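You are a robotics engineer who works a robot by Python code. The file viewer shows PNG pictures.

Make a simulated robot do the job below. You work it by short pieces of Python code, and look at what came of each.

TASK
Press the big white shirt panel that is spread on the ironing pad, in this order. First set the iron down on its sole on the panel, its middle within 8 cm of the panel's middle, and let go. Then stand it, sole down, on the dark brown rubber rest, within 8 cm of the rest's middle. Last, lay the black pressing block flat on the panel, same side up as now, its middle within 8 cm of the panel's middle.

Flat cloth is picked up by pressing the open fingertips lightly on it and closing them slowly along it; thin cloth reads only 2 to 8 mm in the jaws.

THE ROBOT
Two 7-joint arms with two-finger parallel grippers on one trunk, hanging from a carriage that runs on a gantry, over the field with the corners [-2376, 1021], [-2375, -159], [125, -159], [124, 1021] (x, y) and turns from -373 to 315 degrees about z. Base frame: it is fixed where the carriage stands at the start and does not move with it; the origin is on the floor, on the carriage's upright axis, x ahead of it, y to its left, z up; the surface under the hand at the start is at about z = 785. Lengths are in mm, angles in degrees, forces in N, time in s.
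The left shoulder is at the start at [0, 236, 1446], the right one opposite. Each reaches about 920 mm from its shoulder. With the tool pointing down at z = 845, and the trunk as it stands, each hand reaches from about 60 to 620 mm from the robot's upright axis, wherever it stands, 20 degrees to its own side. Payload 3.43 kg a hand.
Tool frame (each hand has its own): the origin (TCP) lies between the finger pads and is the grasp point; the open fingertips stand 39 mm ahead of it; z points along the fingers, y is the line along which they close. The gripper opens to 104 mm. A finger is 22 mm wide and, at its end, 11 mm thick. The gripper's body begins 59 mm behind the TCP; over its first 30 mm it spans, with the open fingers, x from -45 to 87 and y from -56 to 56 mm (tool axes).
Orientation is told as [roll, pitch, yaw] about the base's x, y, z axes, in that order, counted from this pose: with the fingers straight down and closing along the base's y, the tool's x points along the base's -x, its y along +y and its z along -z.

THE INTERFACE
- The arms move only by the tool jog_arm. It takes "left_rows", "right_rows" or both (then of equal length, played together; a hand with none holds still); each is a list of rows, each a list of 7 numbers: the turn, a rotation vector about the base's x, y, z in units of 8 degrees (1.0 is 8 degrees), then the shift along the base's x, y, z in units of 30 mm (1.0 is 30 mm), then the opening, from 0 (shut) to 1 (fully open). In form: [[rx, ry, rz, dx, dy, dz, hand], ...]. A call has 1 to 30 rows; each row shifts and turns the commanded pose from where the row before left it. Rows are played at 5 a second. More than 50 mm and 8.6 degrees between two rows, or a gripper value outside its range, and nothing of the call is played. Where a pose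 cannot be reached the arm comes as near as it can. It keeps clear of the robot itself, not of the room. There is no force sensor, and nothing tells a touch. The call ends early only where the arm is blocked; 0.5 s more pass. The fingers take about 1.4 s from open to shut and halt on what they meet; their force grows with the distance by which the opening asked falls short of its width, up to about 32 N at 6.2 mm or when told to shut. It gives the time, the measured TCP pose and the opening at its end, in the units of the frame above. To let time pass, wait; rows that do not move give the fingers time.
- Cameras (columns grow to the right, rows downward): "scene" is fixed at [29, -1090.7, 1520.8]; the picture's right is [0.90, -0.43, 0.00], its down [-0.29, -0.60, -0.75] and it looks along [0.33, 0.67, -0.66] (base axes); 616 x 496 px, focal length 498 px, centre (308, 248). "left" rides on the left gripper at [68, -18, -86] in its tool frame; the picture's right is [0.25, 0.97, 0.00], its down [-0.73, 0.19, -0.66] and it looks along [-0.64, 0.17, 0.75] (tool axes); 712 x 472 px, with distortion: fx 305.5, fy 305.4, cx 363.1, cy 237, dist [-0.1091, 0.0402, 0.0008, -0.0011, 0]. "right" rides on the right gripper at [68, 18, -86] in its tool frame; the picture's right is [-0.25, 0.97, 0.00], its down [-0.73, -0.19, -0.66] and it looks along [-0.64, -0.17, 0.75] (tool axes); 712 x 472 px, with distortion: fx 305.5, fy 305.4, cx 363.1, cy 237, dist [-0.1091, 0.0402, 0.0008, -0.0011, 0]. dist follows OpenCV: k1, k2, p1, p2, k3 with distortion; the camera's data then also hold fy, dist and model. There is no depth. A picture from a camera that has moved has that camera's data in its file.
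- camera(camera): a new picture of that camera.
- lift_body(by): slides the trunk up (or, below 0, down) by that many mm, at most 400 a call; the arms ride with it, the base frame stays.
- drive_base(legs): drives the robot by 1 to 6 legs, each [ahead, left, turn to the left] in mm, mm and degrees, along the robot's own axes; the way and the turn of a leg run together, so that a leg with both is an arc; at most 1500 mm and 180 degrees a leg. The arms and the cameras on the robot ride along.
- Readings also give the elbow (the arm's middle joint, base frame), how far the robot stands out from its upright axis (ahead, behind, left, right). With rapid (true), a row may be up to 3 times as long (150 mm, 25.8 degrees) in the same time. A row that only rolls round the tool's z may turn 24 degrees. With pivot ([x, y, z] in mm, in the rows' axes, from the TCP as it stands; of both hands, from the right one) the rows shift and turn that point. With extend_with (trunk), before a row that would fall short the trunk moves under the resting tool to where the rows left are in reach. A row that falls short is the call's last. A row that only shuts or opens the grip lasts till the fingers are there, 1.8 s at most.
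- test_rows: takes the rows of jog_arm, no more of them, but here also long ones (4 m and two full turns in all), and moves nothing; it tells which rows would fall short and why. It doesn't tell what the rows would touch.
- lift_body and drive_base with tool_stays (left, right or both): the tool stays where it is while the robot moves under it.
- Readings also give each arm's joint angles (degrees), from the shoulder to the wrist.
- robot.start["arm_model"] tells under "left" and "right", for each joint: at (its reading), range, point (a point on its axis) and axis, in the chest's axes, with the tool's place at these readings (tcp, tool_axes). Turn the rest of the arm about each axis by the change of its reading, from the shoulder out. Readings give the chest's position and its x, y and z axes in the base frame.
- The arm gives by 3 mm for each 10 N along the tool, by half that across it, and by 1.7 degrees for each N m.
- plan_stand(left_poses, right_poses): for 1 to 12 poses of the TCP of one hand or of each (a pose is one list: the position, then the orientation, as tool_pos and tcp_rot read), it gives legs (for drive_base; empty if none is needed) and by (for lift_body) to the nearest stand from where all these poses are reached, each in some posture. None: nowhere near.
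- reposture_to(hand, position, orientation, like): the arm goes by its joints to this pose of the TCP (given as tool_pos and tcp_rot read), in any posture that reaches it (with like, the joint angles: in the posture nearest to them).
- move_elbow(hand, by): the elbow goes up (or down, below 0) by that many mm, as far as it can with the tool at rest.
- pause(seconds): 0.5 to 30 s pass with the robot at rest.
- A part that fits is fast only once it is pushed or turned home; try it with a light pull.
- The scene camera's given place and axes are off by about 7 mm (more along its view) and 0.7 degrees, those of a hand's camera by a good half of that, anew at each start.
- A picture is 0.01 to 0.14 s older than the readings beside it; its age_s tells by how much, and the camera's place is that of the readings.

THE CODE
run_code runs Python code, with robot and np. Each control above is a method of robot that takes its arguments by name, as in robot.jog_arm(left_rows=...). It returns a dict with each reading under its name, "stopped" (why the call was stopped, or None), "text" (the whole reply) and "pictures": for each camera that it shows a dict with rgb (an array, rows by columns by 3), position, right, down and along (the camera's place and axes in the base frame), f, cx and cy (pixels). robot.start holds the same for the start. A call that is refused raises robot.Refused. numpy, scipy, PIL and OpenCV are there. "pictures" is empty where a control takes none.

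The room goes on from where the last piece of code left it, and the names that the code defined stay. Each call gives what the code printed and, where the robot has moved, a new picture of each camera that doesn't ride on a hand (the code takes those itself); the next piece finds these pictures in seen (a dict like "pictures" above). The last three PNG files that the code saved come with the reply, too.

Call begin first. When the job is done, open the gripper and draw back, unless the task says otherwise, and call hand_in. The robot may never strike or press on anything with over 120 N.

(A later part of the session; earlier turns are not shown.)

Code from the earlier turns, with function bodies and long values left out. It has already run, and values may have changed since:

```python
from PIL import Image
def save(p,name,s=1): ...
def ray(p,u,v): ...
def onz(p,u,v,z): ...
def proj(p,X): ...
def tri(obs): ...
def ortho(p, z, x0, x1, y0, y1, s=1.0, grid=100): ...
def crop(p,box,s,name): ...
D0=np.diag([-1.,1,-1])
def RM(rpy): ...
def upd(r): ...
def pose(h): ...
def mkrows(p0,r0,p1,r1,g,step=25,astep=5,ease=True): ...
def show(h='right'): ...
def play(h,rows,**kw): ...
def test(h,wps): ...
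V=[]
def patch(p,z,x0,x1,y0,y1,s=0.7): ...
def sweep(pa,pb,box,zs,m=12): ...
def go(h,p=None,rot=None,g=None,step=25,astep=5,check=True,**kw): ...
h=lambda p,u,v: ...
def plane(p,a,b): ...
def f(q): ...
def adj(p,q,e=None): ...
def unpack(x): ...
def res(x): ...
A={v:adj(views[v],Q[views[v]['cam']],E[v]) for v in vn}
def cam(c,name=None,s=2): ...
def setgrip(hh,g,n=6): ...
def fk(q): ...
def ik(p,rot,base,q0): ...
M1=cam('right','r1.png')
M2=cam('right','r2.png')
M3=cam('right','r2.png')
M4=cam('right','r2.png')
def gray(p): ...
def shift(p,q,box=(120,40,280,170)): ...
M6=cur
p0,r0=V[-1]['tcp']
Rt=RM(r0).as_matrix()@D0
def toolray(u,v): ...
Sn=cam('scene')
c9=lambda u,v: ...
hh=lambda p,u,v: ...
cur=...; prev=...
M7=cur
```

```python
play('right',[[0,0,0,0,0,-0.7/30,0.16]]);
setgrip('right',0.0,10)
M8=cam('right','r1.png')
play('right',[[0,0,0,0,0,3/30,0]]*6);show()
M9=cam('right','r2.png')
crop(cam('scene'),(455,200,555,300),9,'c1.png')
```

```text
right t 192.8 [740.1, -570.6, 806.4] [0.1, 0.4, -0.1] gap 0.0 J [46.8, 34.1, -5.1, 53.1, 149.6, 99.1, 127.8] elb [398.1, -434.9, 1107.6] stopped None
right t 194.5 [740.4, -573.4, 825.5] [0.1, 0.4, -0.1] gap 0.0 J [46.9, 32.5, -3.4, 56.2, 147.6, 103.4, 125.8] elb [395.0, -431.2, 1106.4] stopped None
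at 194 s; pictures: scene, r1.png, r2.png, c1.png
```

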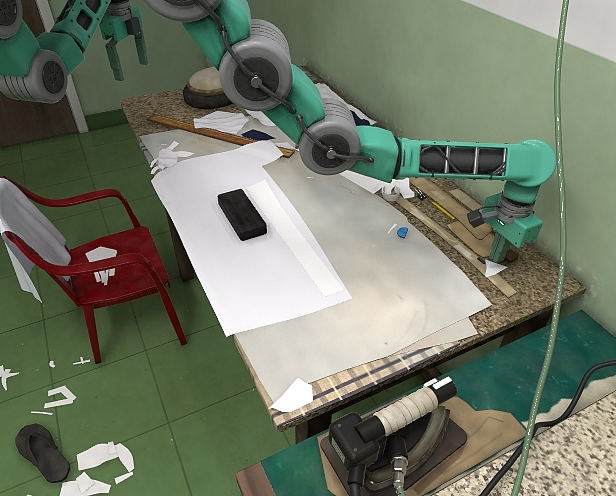

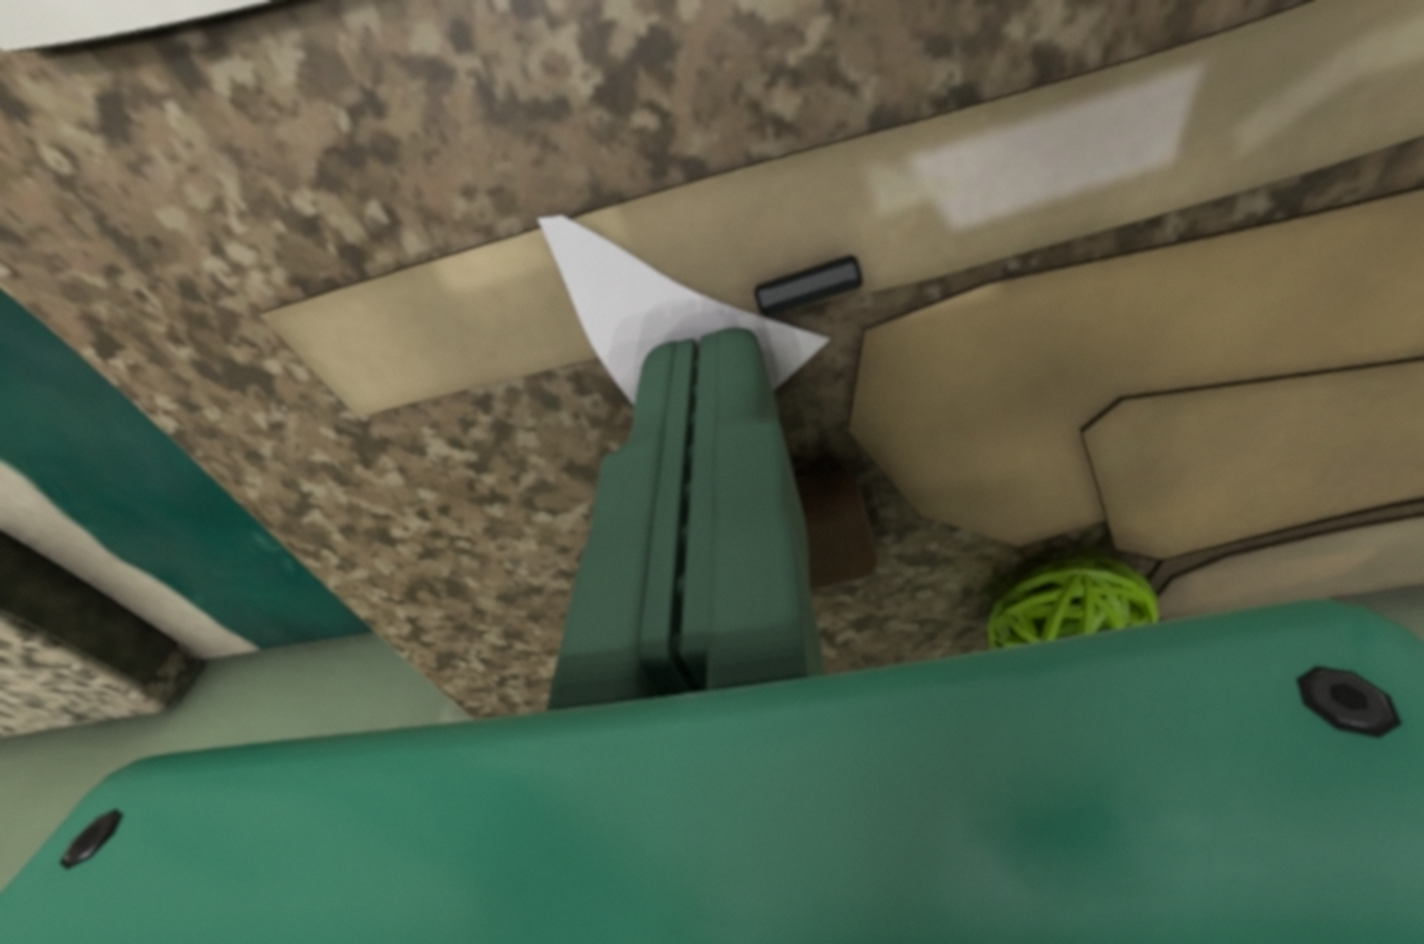

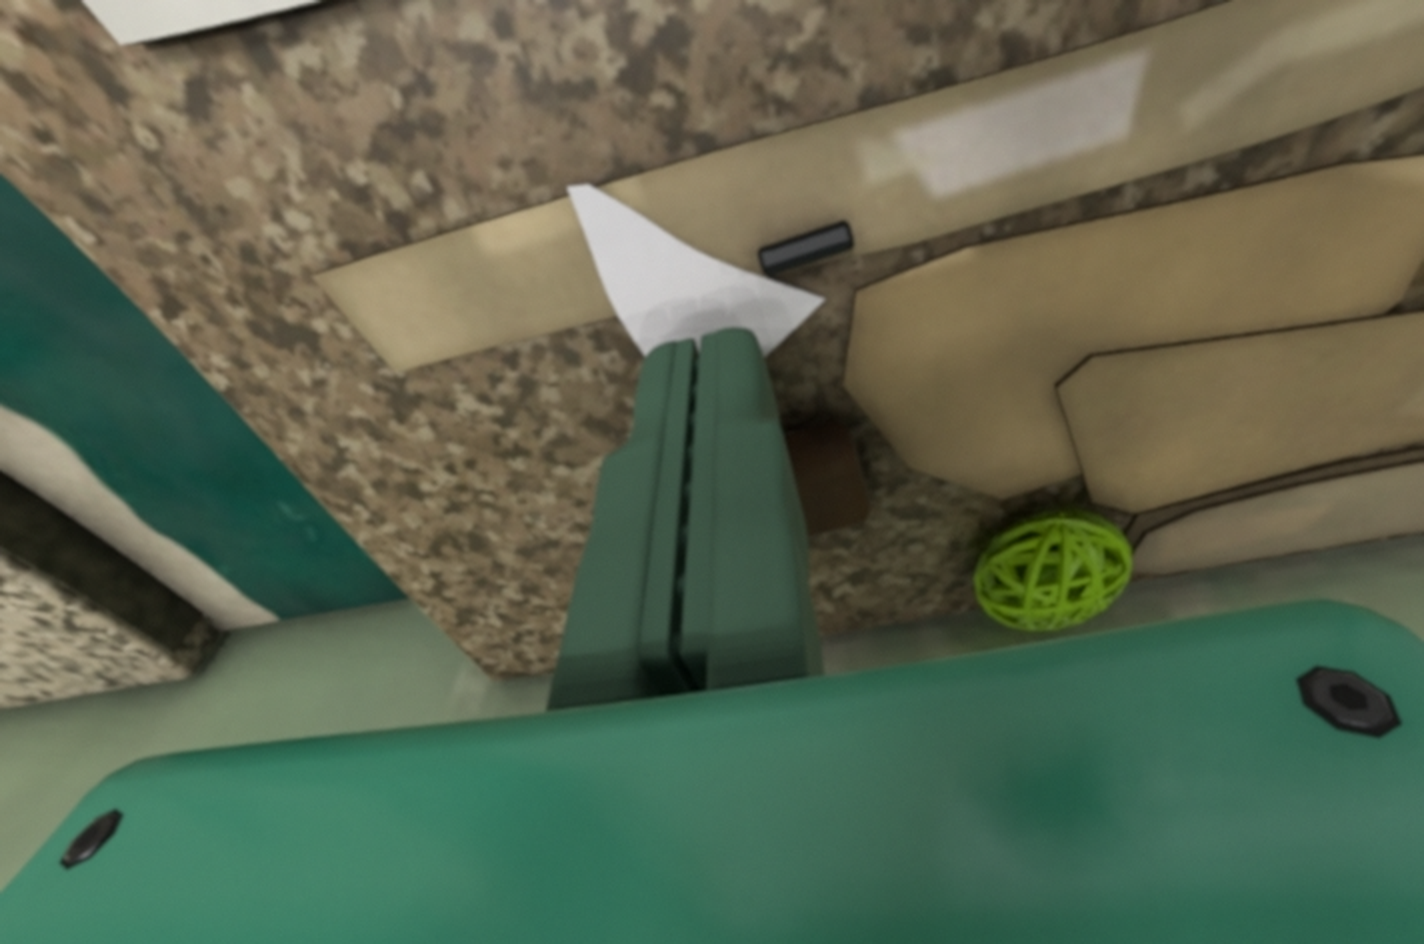

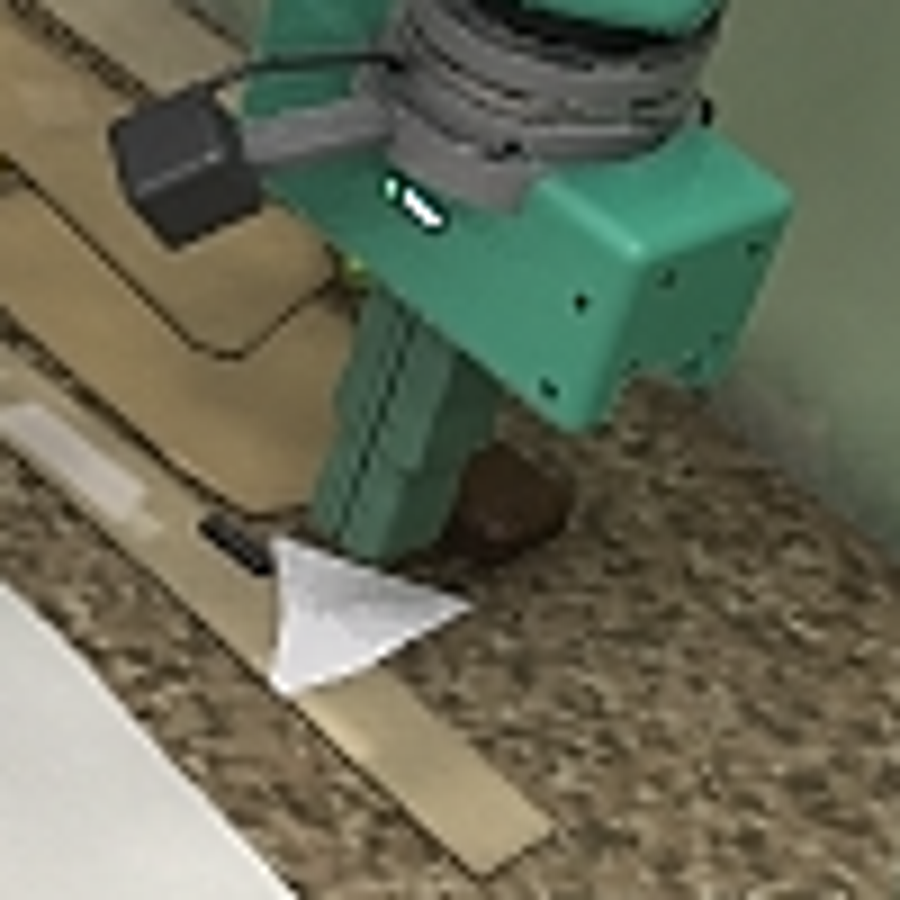

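```python
setgrip('right',0.23,3)
g=0.23
play('right',[[0,0,0,1.6/30,-0.3/30,-4/30,g]]*3);show()
prev=cam('right');still=0
for i in range(8):
    play('right',[[0,0,0,0,0,-2/30,g]]+[[0,0,0,0,0,0,g]]*2);show()
    cur=cam('right');s1,s2=shift(prev,cur),shift(prev,cur,(480,40,700,260));print(s1,s2,'growth',s2[0]-s1[0]);prev=cur
    still=still+1 if s2[0]-s1[0]<2.0 else 0
    if still>=2: break
M7=cur;save(M7,'r2.png',2)
crop(cam('scene'),(455,200,555,300),9,'c1.png')
```

```text
right t 196.6 [740.3, -573.3, 825.4] [0.1, 0.4, -0.1] gap 24.0 J [46.9, 32.5, -3.4, 56.2, 147.6, 103.4, 125.8] elb [395.0, -431.2, 1106.4] stopped None
right t 197.7 [743.8, -574.0, 812.2] [0.0, 0.4, -0.1] gap 24.0 J [46.8, 35.1, -4.8, 52.2, 149.3, 99.6, 127.6] elb [402.9, -436.8, 1111.4] stopped None
right t 198.3 [744.7, -574.5, 809.4] [0.1, 0.3, -0.1] gap 24.0 J [46.8, 35.5, -5.1, 51.5, 149.7, 98.9, 127.9] elb [403.3, -435.7, 1115.3] stopped None
[-2.4 -0.9] [4.4 0.3] growth 6.8
right t 199.0 [743.5, -573.1, 807.2] [0.1, 0.3, -0.1] gap 24.0 J [46.8, 35.4, -5.2, 51.5, 149.8, 98.6, 128.0] elb [406.1, -438.1, 1114.6] stopped None
[-2.2  5.3] [1.3 5.2] growth 3.54
right t 199.7 [745.1, -574.6, 806.9] [0.1, 0.3, -0.1] gap 23.6 J [46.8, 35.9, -5.3, 50.8, 150.0, 98.1, 128.2] elb [407.5, -440.7, 1116.1] stopped None
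[-1.5 -1.8] [ 3.4 -1.3] growth 4.88
right t 200.6 [745.6, -574.6, 805.9] [0.0, 0.3, -0.1] gap 23.6 J [46.7, 36.1, -5.5, 50.5, 150.1, 97.7, 128.6] elb [408.0, -436.7, 1117.1] stopped None
[-3.9 -1.7] [ 1.1 -0.8] growth 5.029999999999999
right t 201.6 [748.3, -575.1, 805.9] [0.0, 0.1, -0.1] gap 23.6 J [46.7, 36.2, -5.5, 50.3, 150.3, 97.3, 128.7] elb [408.0, -436.7, 1117.1] stopped None
[-1.9 -1.9] [ 2.4 -1. ] growth 4.39
right t 202.4 [749.1, -574.3, 805.9] [0.0, 0.0, 0.0] gap 23.1 J [46.6, 36.5, -5.6, 49.9, 150.5, 96.8, 128.9] elb [410.5, -436.9, 1117.7] stopped None
[-2.4 -3.4] [ 1.3 -2.5] growth 3.66
right t 203.0 [749.2, -574.3, 805.9] [-0.1, -0.1, 0.0] gap 23.1 J [46.7, 36.4, -5.6, 50.0, 150.5, 96.9, 128.9] elb [410.5, -436.9, 1117.7] stopped None
[-0.2  0.1] [0.6 0.2] growth 0.82
right t 203.7 [749.8, -574.6, 804.6] [-0.1, -0.1, 0.0] gap 22.8 J [46.6, 36.7, -5.7, 49.7, 150.7, 96.6, 129.0] elb [411.8, -435.9, 1118.0] stopped None
[-0.8 -2.3] [ 1.8 -1.7] growth 2.64
at 204 s; pictures: scene, r2.png, c1.png
```

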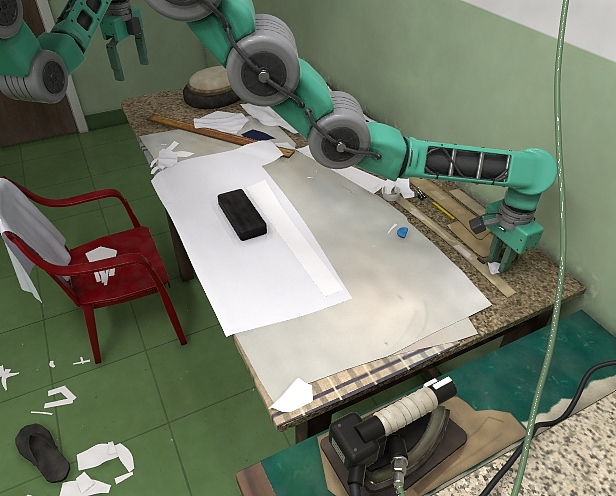

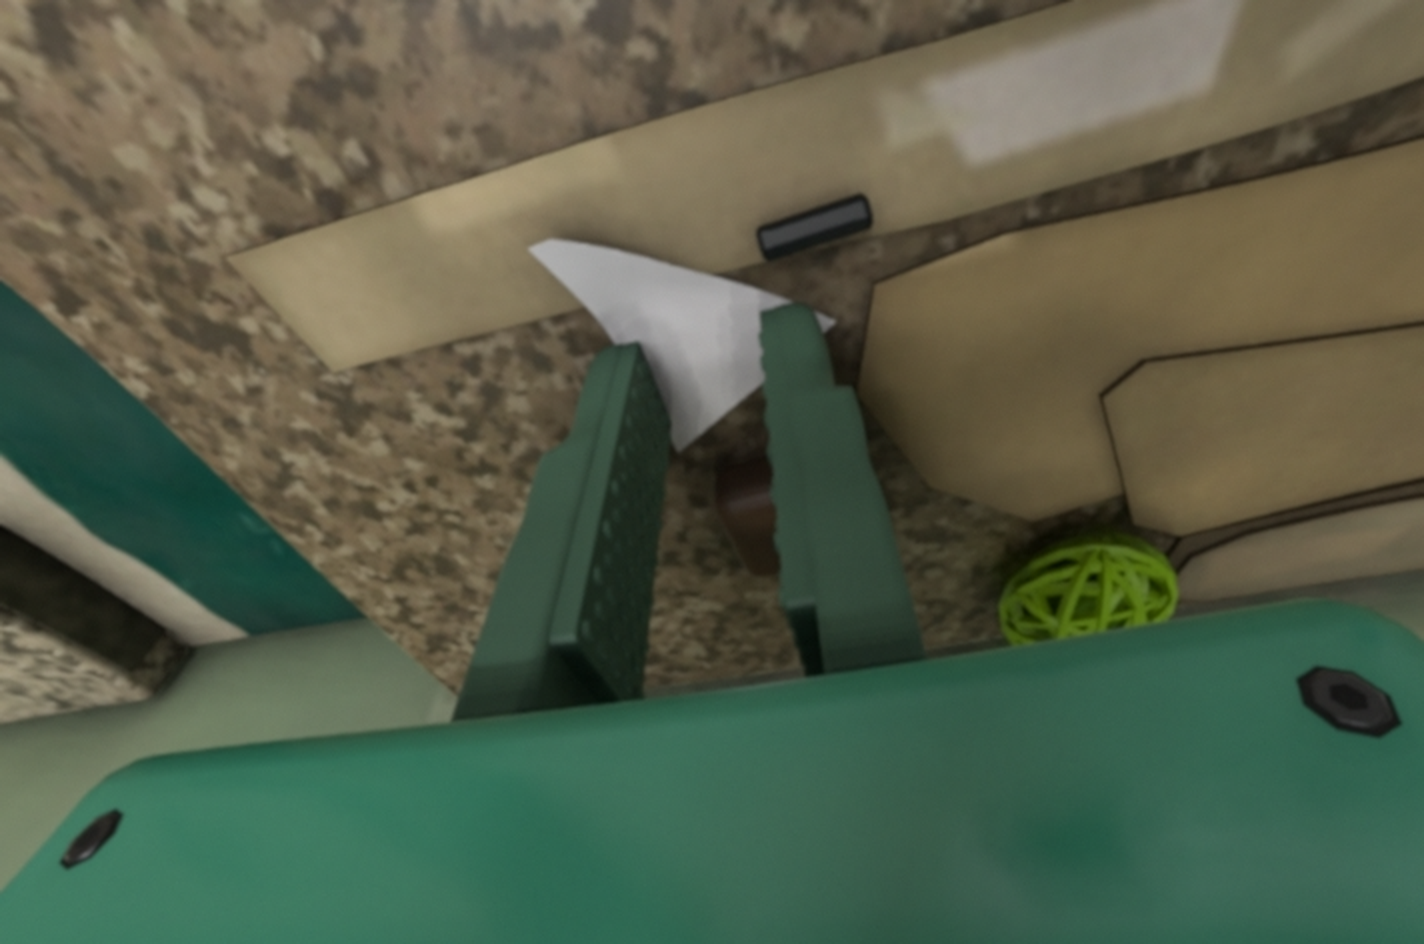

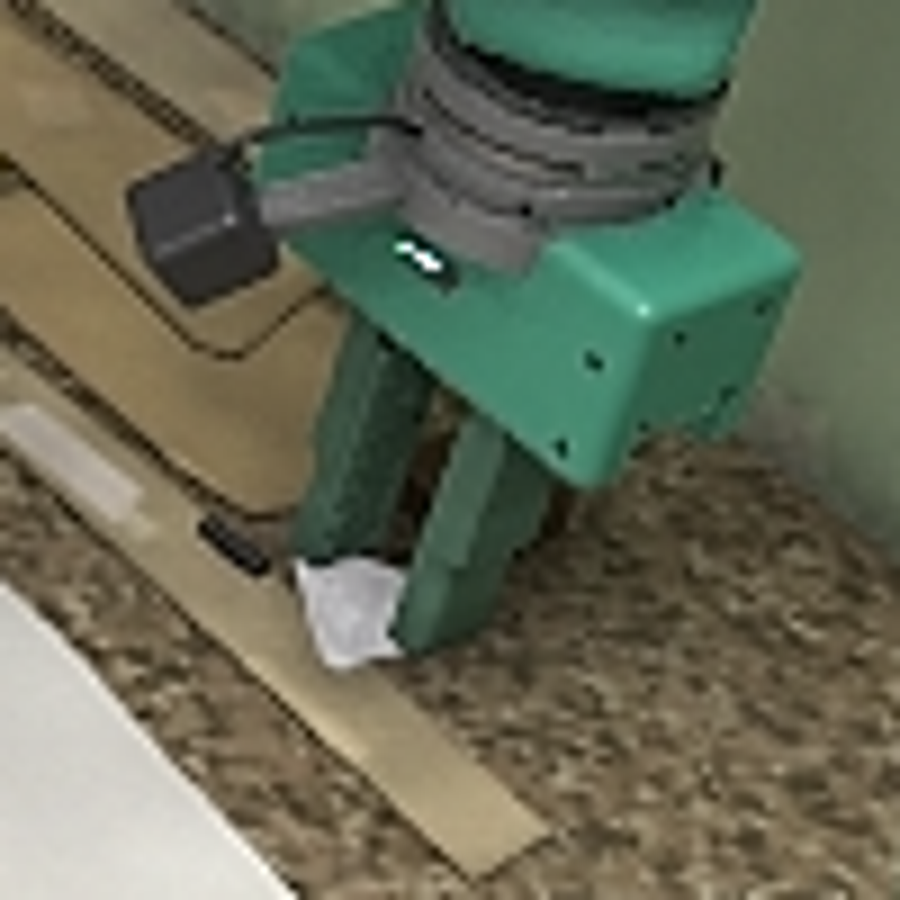

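```python
play('right',[[0,0,0,0,0,1.7/30,g]]*3);show()
setgrip('right',0.0,14)
M8=cam('right','r1.png')
play('right',[[0,0,0,0,0,3/30,0]]*7);show()
M9=cam('right','r2.png')
crop(cam('scene'),(455,200,555,300),9,'c1.png')
```

```text
right t 204.6 [747.4, -573.9, 806.4] [-0.1, -0.1, 0.0] gap 23.7 J [46.7, 36.0, -5.4, 50.5, 150.4, 97.2, 128.7] elb [406.6, -438.4, 1114.6] stopped None
right t 220.4 [745.7, -573.7, 803.0] [0.0, 0.0, 0.4] gap 1.3 J [46.7, 35.7, -5.5, 50.5, 150.6, 96.7, 128.6] elb [406.0, -436.5, 1115.0] stopped None
right t 222.1 [743.7, -572.8, 821.1] [0.0, -0.1, 0.3] gap 1.3 J [46.7, 33.4, -3.5, 54.5, 148.4, 101.7, 126.4] elb [399.7, -432.9, 1109.7] stopped None
at 222 s; pictures: scene, r1.png, r2.png, c1.png
```

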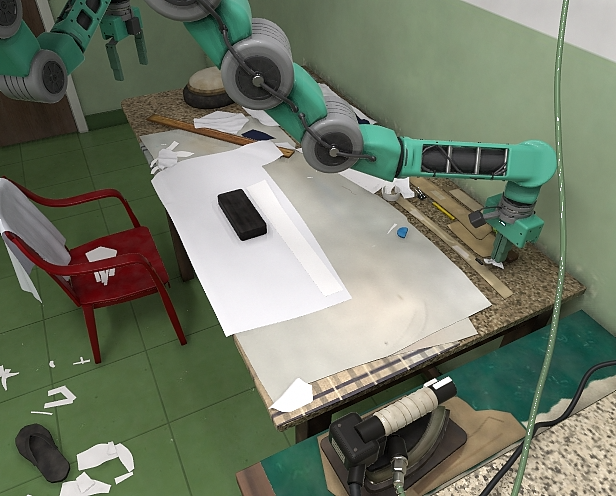

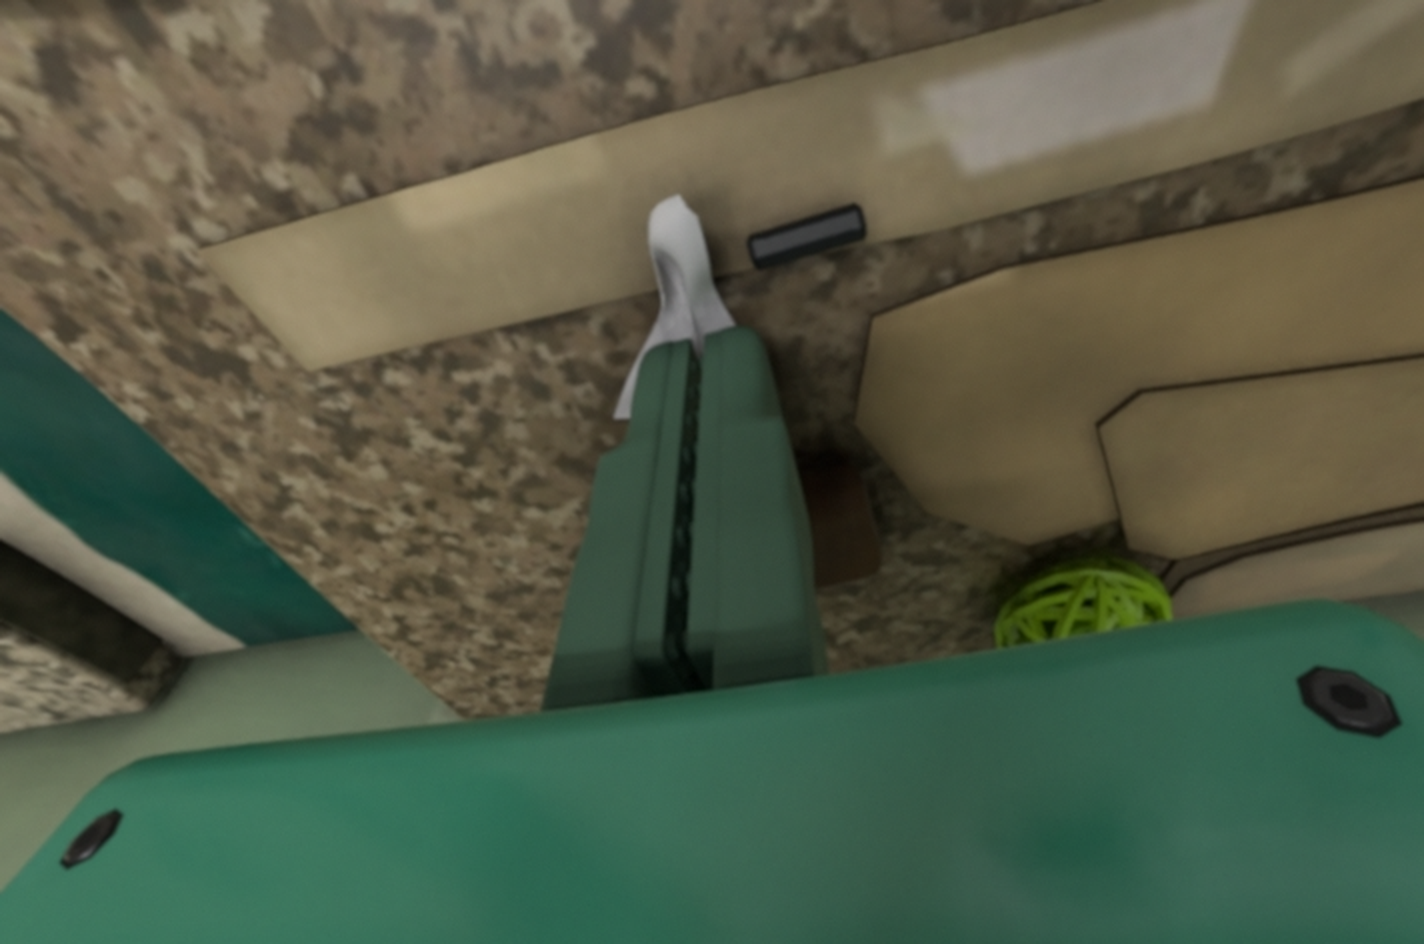

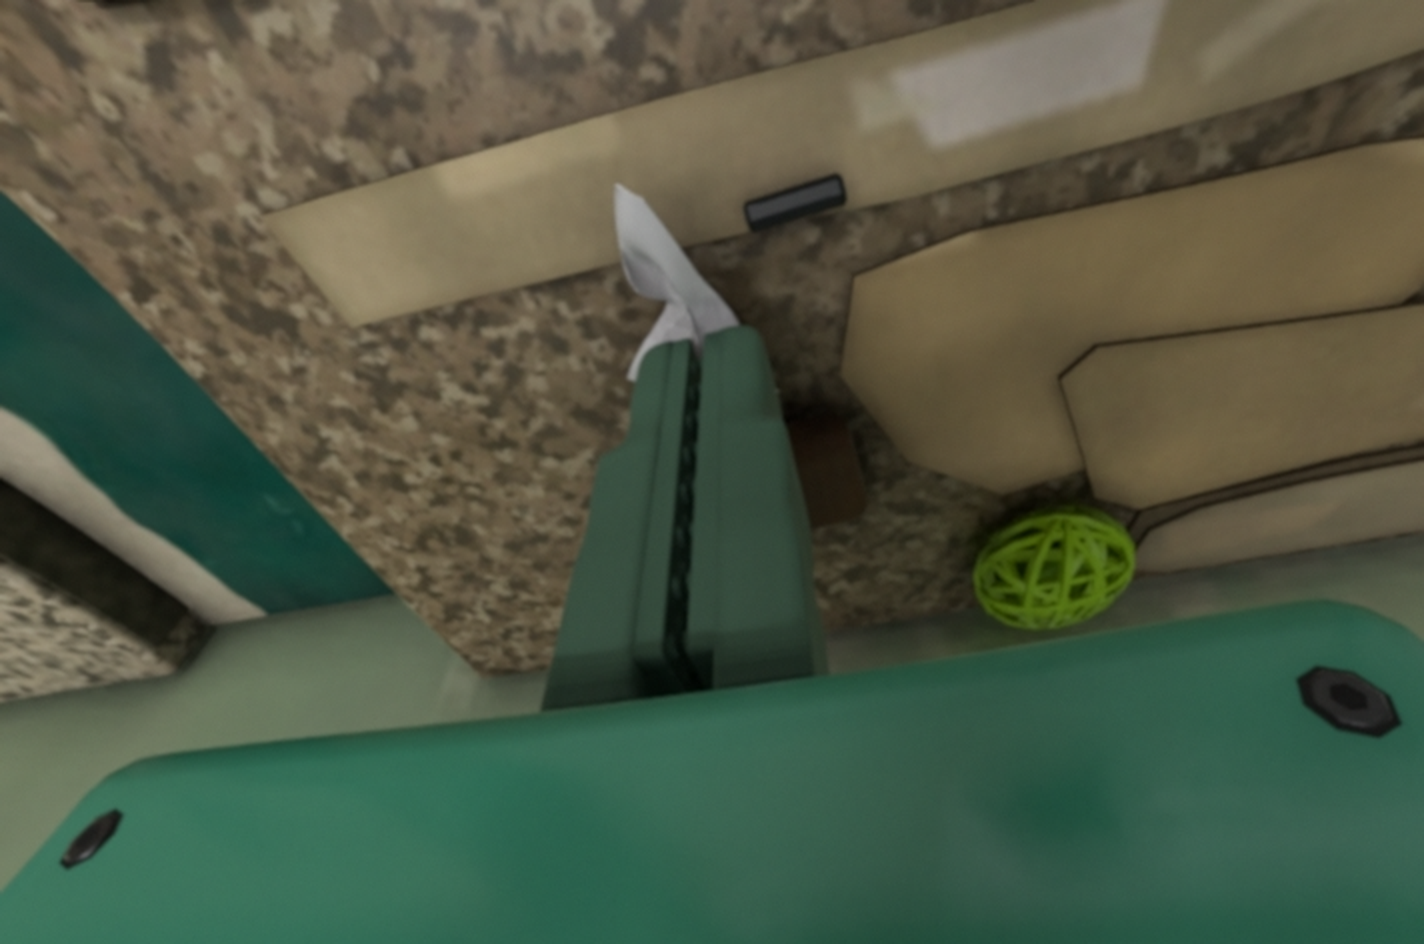

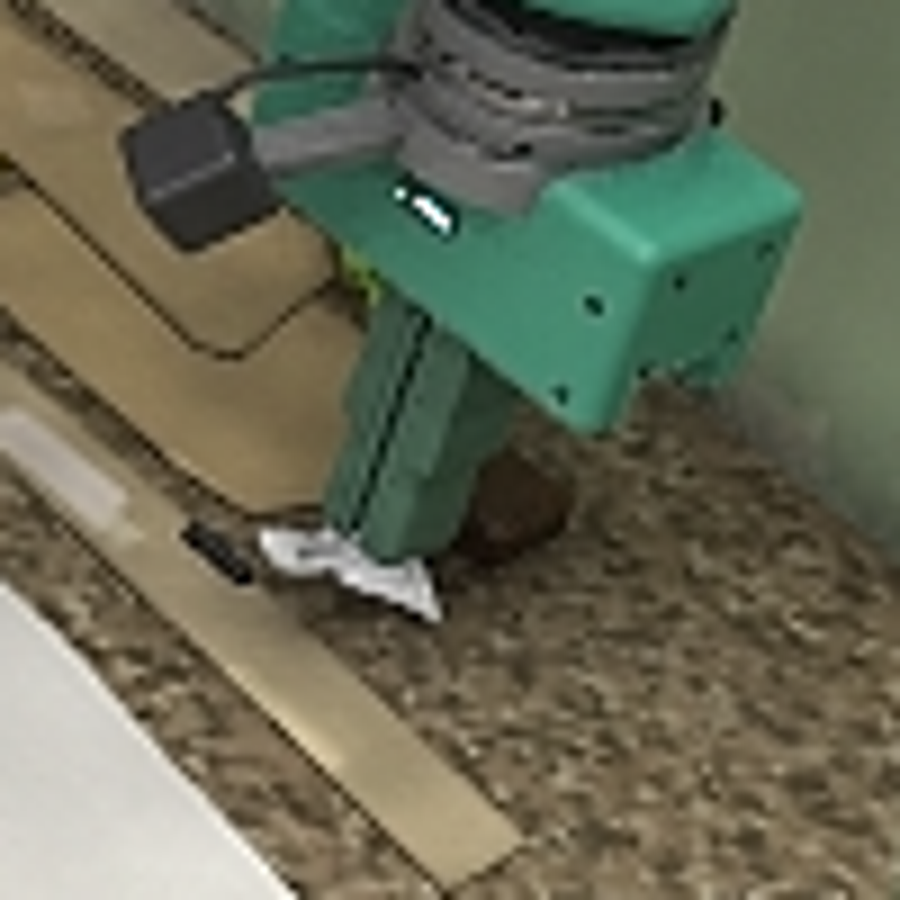

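```python
go('right',[742,-572,838],[0,0,0],step=6)
go('right',[737,-524,838],[0,0,0],step=8)
go('right',[737,-524,813],[0,0,0],step=4)
M10=cam('right','r1.png')
setgrip('right',0.3,6)
p,r=pose('right')
go('right',p+[0,0,40],r,step=6)
M11=cam('right','r2.png')
crop(cam('scene'),(455,200,555,300),9,'c1.png')
```

```text
right t 223.9 [744.1, -572.8, 839.1] [0.3, 0.3, -0.2] gap 1.3 J [46.7, 32.3, -1.9, 56.9, 146.4, 106.2, 124.8] elb [398.2, -433.3, 1108.8] stopped None
right t 226.2 [734.8, -524.3, 838.4] [-0.1, 0.0, -0.2] gap 1.3 J [42.3, 24.9, 0.2, 64.9, 144.7, 109.5, 127.6] elb [375.4, -413.7, 1090.4] stopped None
right t 228.5 [738.1, -524.6, 812.5] [0.0, -0.1, 0.1] gap 1.3 J [42.3, 27.7, -2.1, 59.8, 147.8, 103.1, 130.2] elb [382.6, -413.9, 1095.6] stopped None
right t 232.0 [738.2, -524.6, 812.5] [0.0, -0.1, 0.1] gap 31.2 J [42.3, 27.7, -2.1, 59.8, 147.8, 103.1, 130.2] elb [382.6, -413.9, 1095.6] stopped None
right t 234.3 [738.3, -524.7, 853.9] [0.0, -0.1, 0.1] gap 31.2 J [42.2, 24.8, 1.7, 65.6, 143.3, 112.4, 125.7] elb [376.9, -410.0, 1091.3] stopped None
at 234 s; pictures: scene, r1.png, r2.png, c1.png
```

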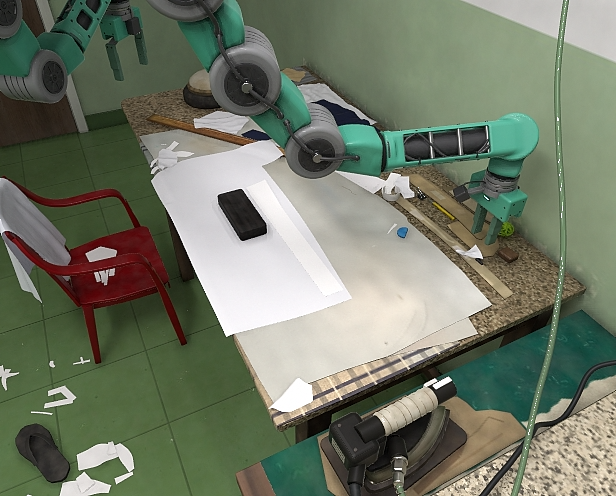

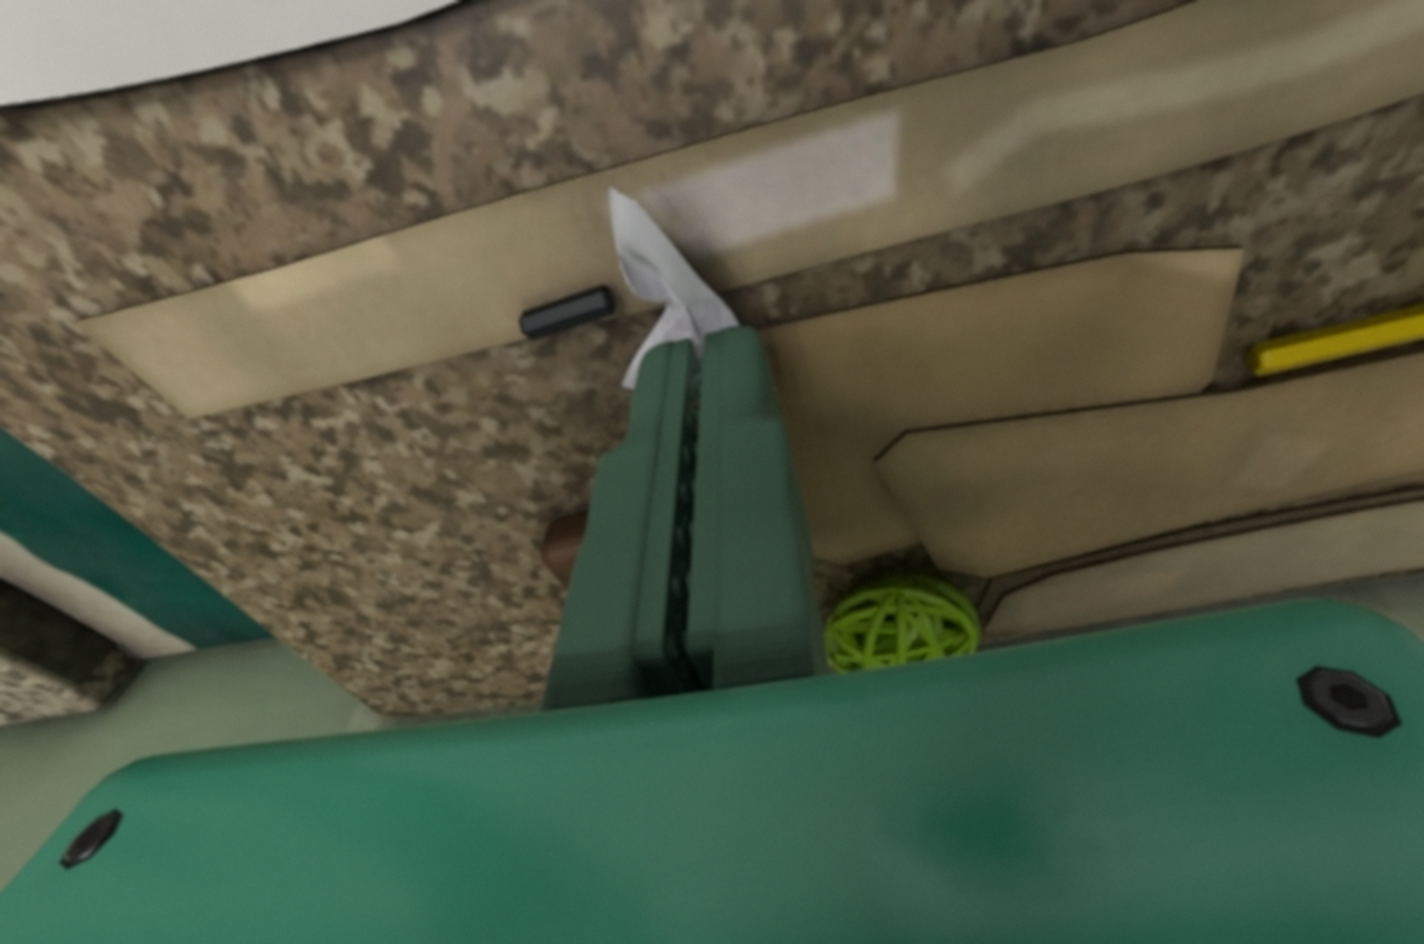

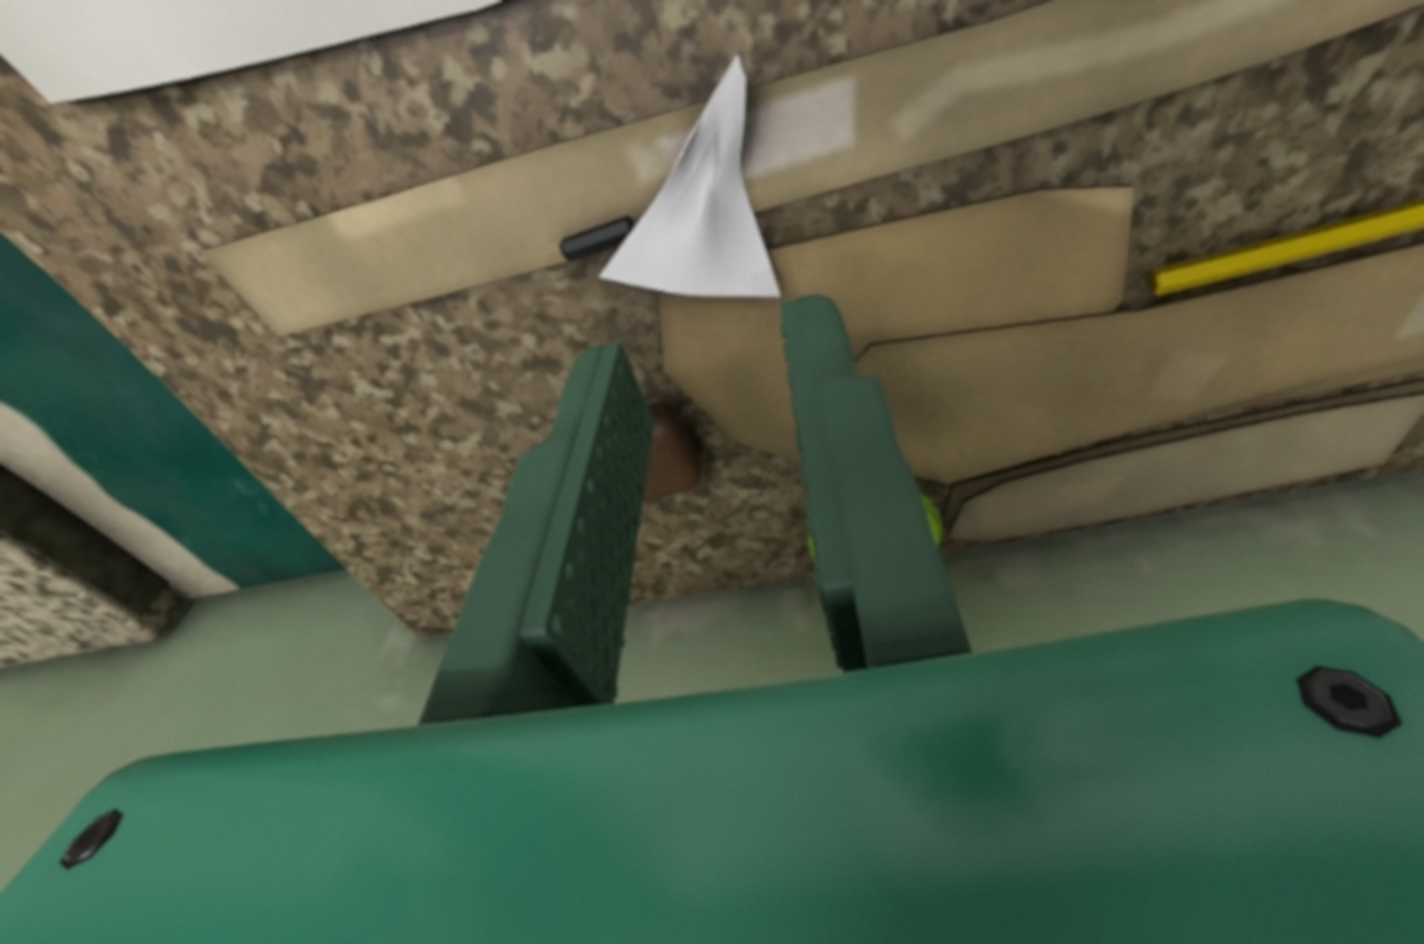

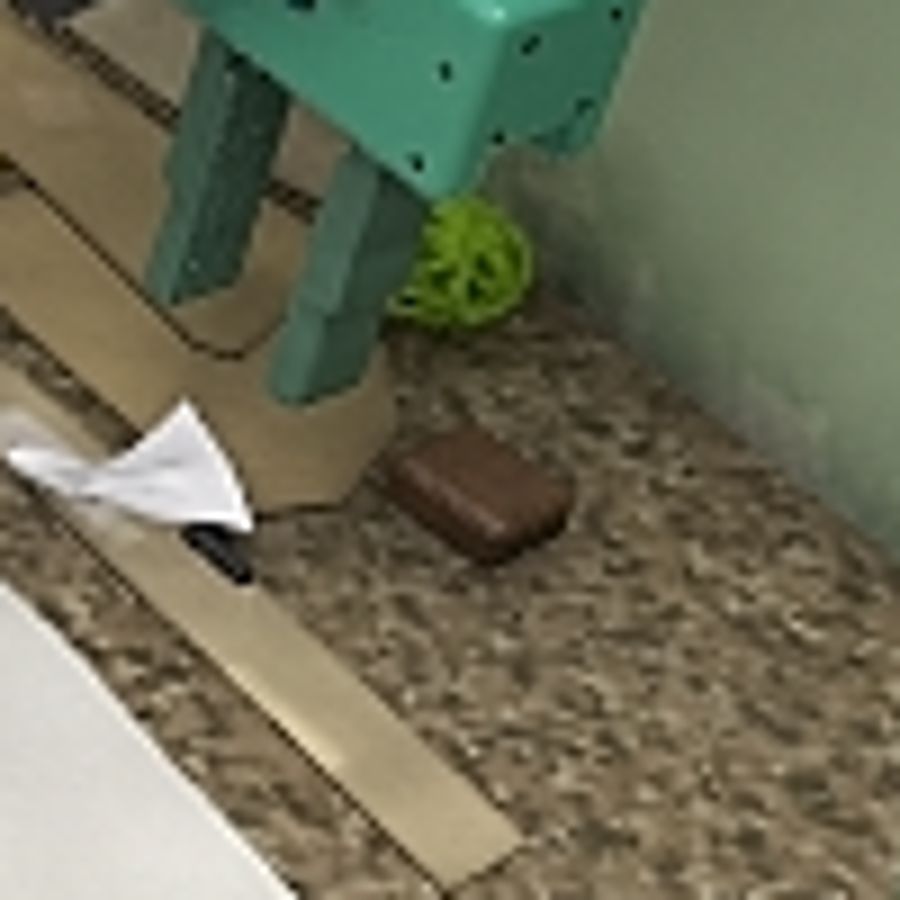

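```python
Sn=cam('scene')
now=np.array([tri([hh(M11,738,55),c9(8,455)])[0],tri([hh(M11,599,277),c9(253,532)])[0],tri([hh(M11,780,297),c9(187,401)])[0]])
print(now)
c8=lambda u,v:(A['S'],440+u/8-.5,215+v/8-.5)
old=np.array([tri([c8(224,392),hh(A['R2'],996,538)])[0],tri([c8(390,317),hh(A['R2'],1000,572)])[0],tri([c8(224,259),hh(A['R2'],1035,552)])[0]])
print(old)
old2=np.array([onz(*c8(224,392),787),onz(*c8(390,317),787),onz(*c8(224,259),787)]);print(old2)
def fit(a,b):
    a0=a[:,:2]-a[:,:2].mean(0);b0=b[:,:2]-b[:,:2].mean(0)
    return b.mean(0)-a.mean(0),np.degrees(np.arctan2(np.sum(a0[:,0]*b0[:,1]-a0[:,1]*b0[:,0]),np.sum(a0*b0)))
print(fit(old2,now))
Image.fromarray(np.hstack([ortho(p,788,660,780,-580,-470,5,10) for p in (A['S'],Sn,M11)])).save('o1.png')
```

```text
[[ 687.4 -506.   796. ]
 [ 725.9 -551.5  792.8]
 [ 742.1 -508.3  794.4]]
[[ 688.  -548.5  791. ]
 [ 755.5 -539.8  784.7]
 [ 725.6 -504.3  789. ]]
[[ 691.8 -545.4  787. ]
 [ 753.  -541.7  787. ]
 [ 727.6 -502.6  787. ]]
(array([-5.7,  7.9,  7.4]), np.float64(-53.033321588175525))
at 234 s; pictures: o1.png
```

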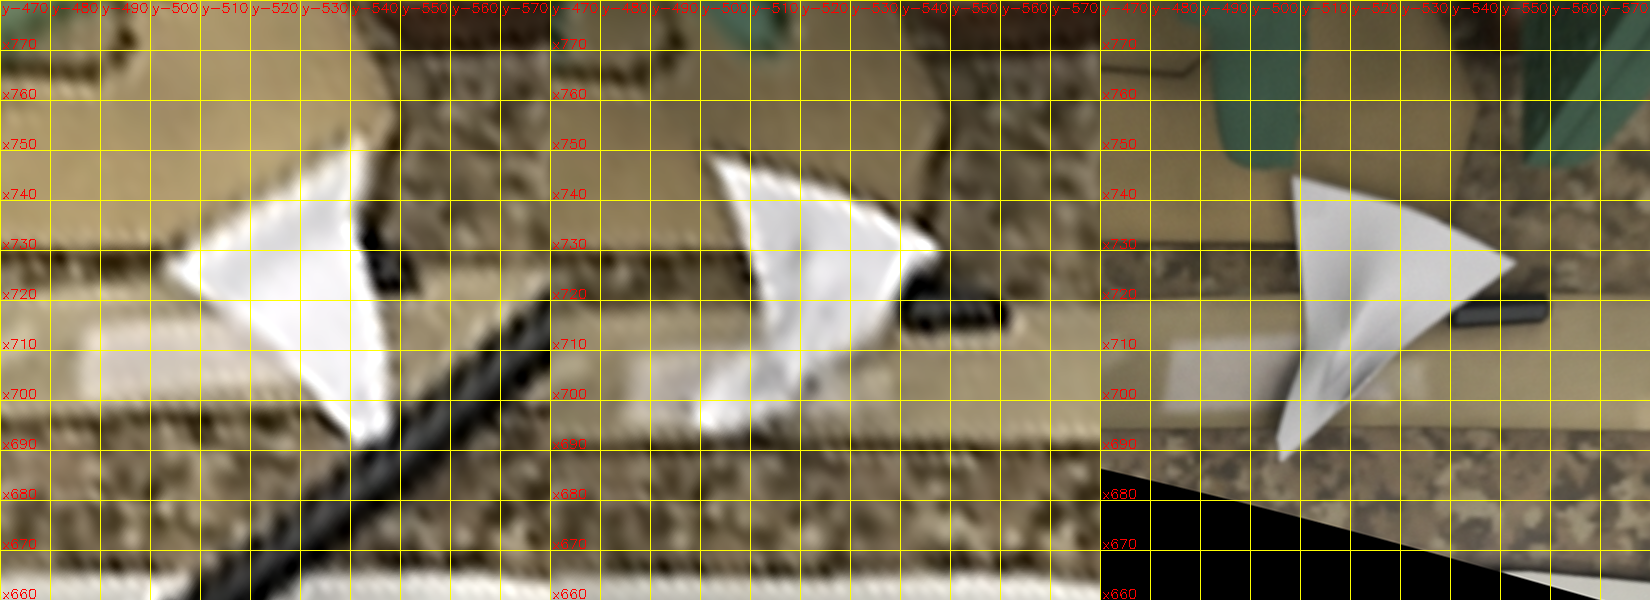

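```python
setgrip('right',0.02,3);g=0.02
go('right',[721,-521,830],[0,0,-25],step=8,astep=5)
go('right',[721,-521,815],[0,0,-25],step=4,astep=5)
N0=cam('right','r1.png')
for i in range(4):
    play('right',[[0,0,0,0,0,-2/30,g]]+[[0,0,0,0,0,0,g]]*2);show()
N1=cam('right','r2.png')
crop(cam('scene'),(440,200,540,300),9,'c1.png')
```

```text
right t 236.2 [738.3, -524.6, 853.9] [0.0, -0.1, 0.1] gap 2.8 J [42.2, 24.8, 1.7, 65.6, 143.2, 112.4, 125.7] elb [376.9, -410.0, 1091.3] stopped None
right t 238.3 [720.1, -520.8, 830.8] [-0.1, 0.0, -24.6] gap 2.8 J [42.5, 21.9, 0.5, 67.6, 144.6, 109.7, 151.8] elb [361.0, -407.0, 1084.4] stopped None
right t 239.9 [723.8, -521.7, 813.7] [0.0, 0.1, -25.2] gap 2.8 J [42.4, 23.7, -0.9, 64.4, 146.5, 105.8, 154.2] elb [365.1, -408.6, 1084.5] stopped None
right t 240.6 [722.6, -521.3, 810.7] [0.0, 0.1, -25.2] gap 2.8 J [42.4, 23.6, -1.0, 64.4, 146.6, 105.5, 154.4] elb [367.0, -410.3, 1085.8] stopped None
right t 241.3 [721.7, -520.6, 810.2] [0.0, 0.1, -25.2] gap 2.8 J [42.4, 23.7, -1.2, 64.1, 146.8, 105.0, 154.6] elb [367.7, -412.0, 1085.3] stopped None
right t 242.0 [722.2, -521.3, 808.9] [0.0, 0.1, -25.2] gap 2.8 J [42.4, 23.9, -1.3, 63.8, 147.0, 104.7, 154.8] elb [366.6, -408.4, 1081.7] stopped None
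right t 242.7 [722.0, -521.0, 806.2] [0.0, 0.1, -25.2] gap 2.8 J [42.4, 24.0, -1.4, 63.5, 147.2, 104.2, 155.0] elb [366.6, -408.4, 1081.7] stopped None
at 243 s; pictures: scene, r1.png, r2.png, c1.png
```

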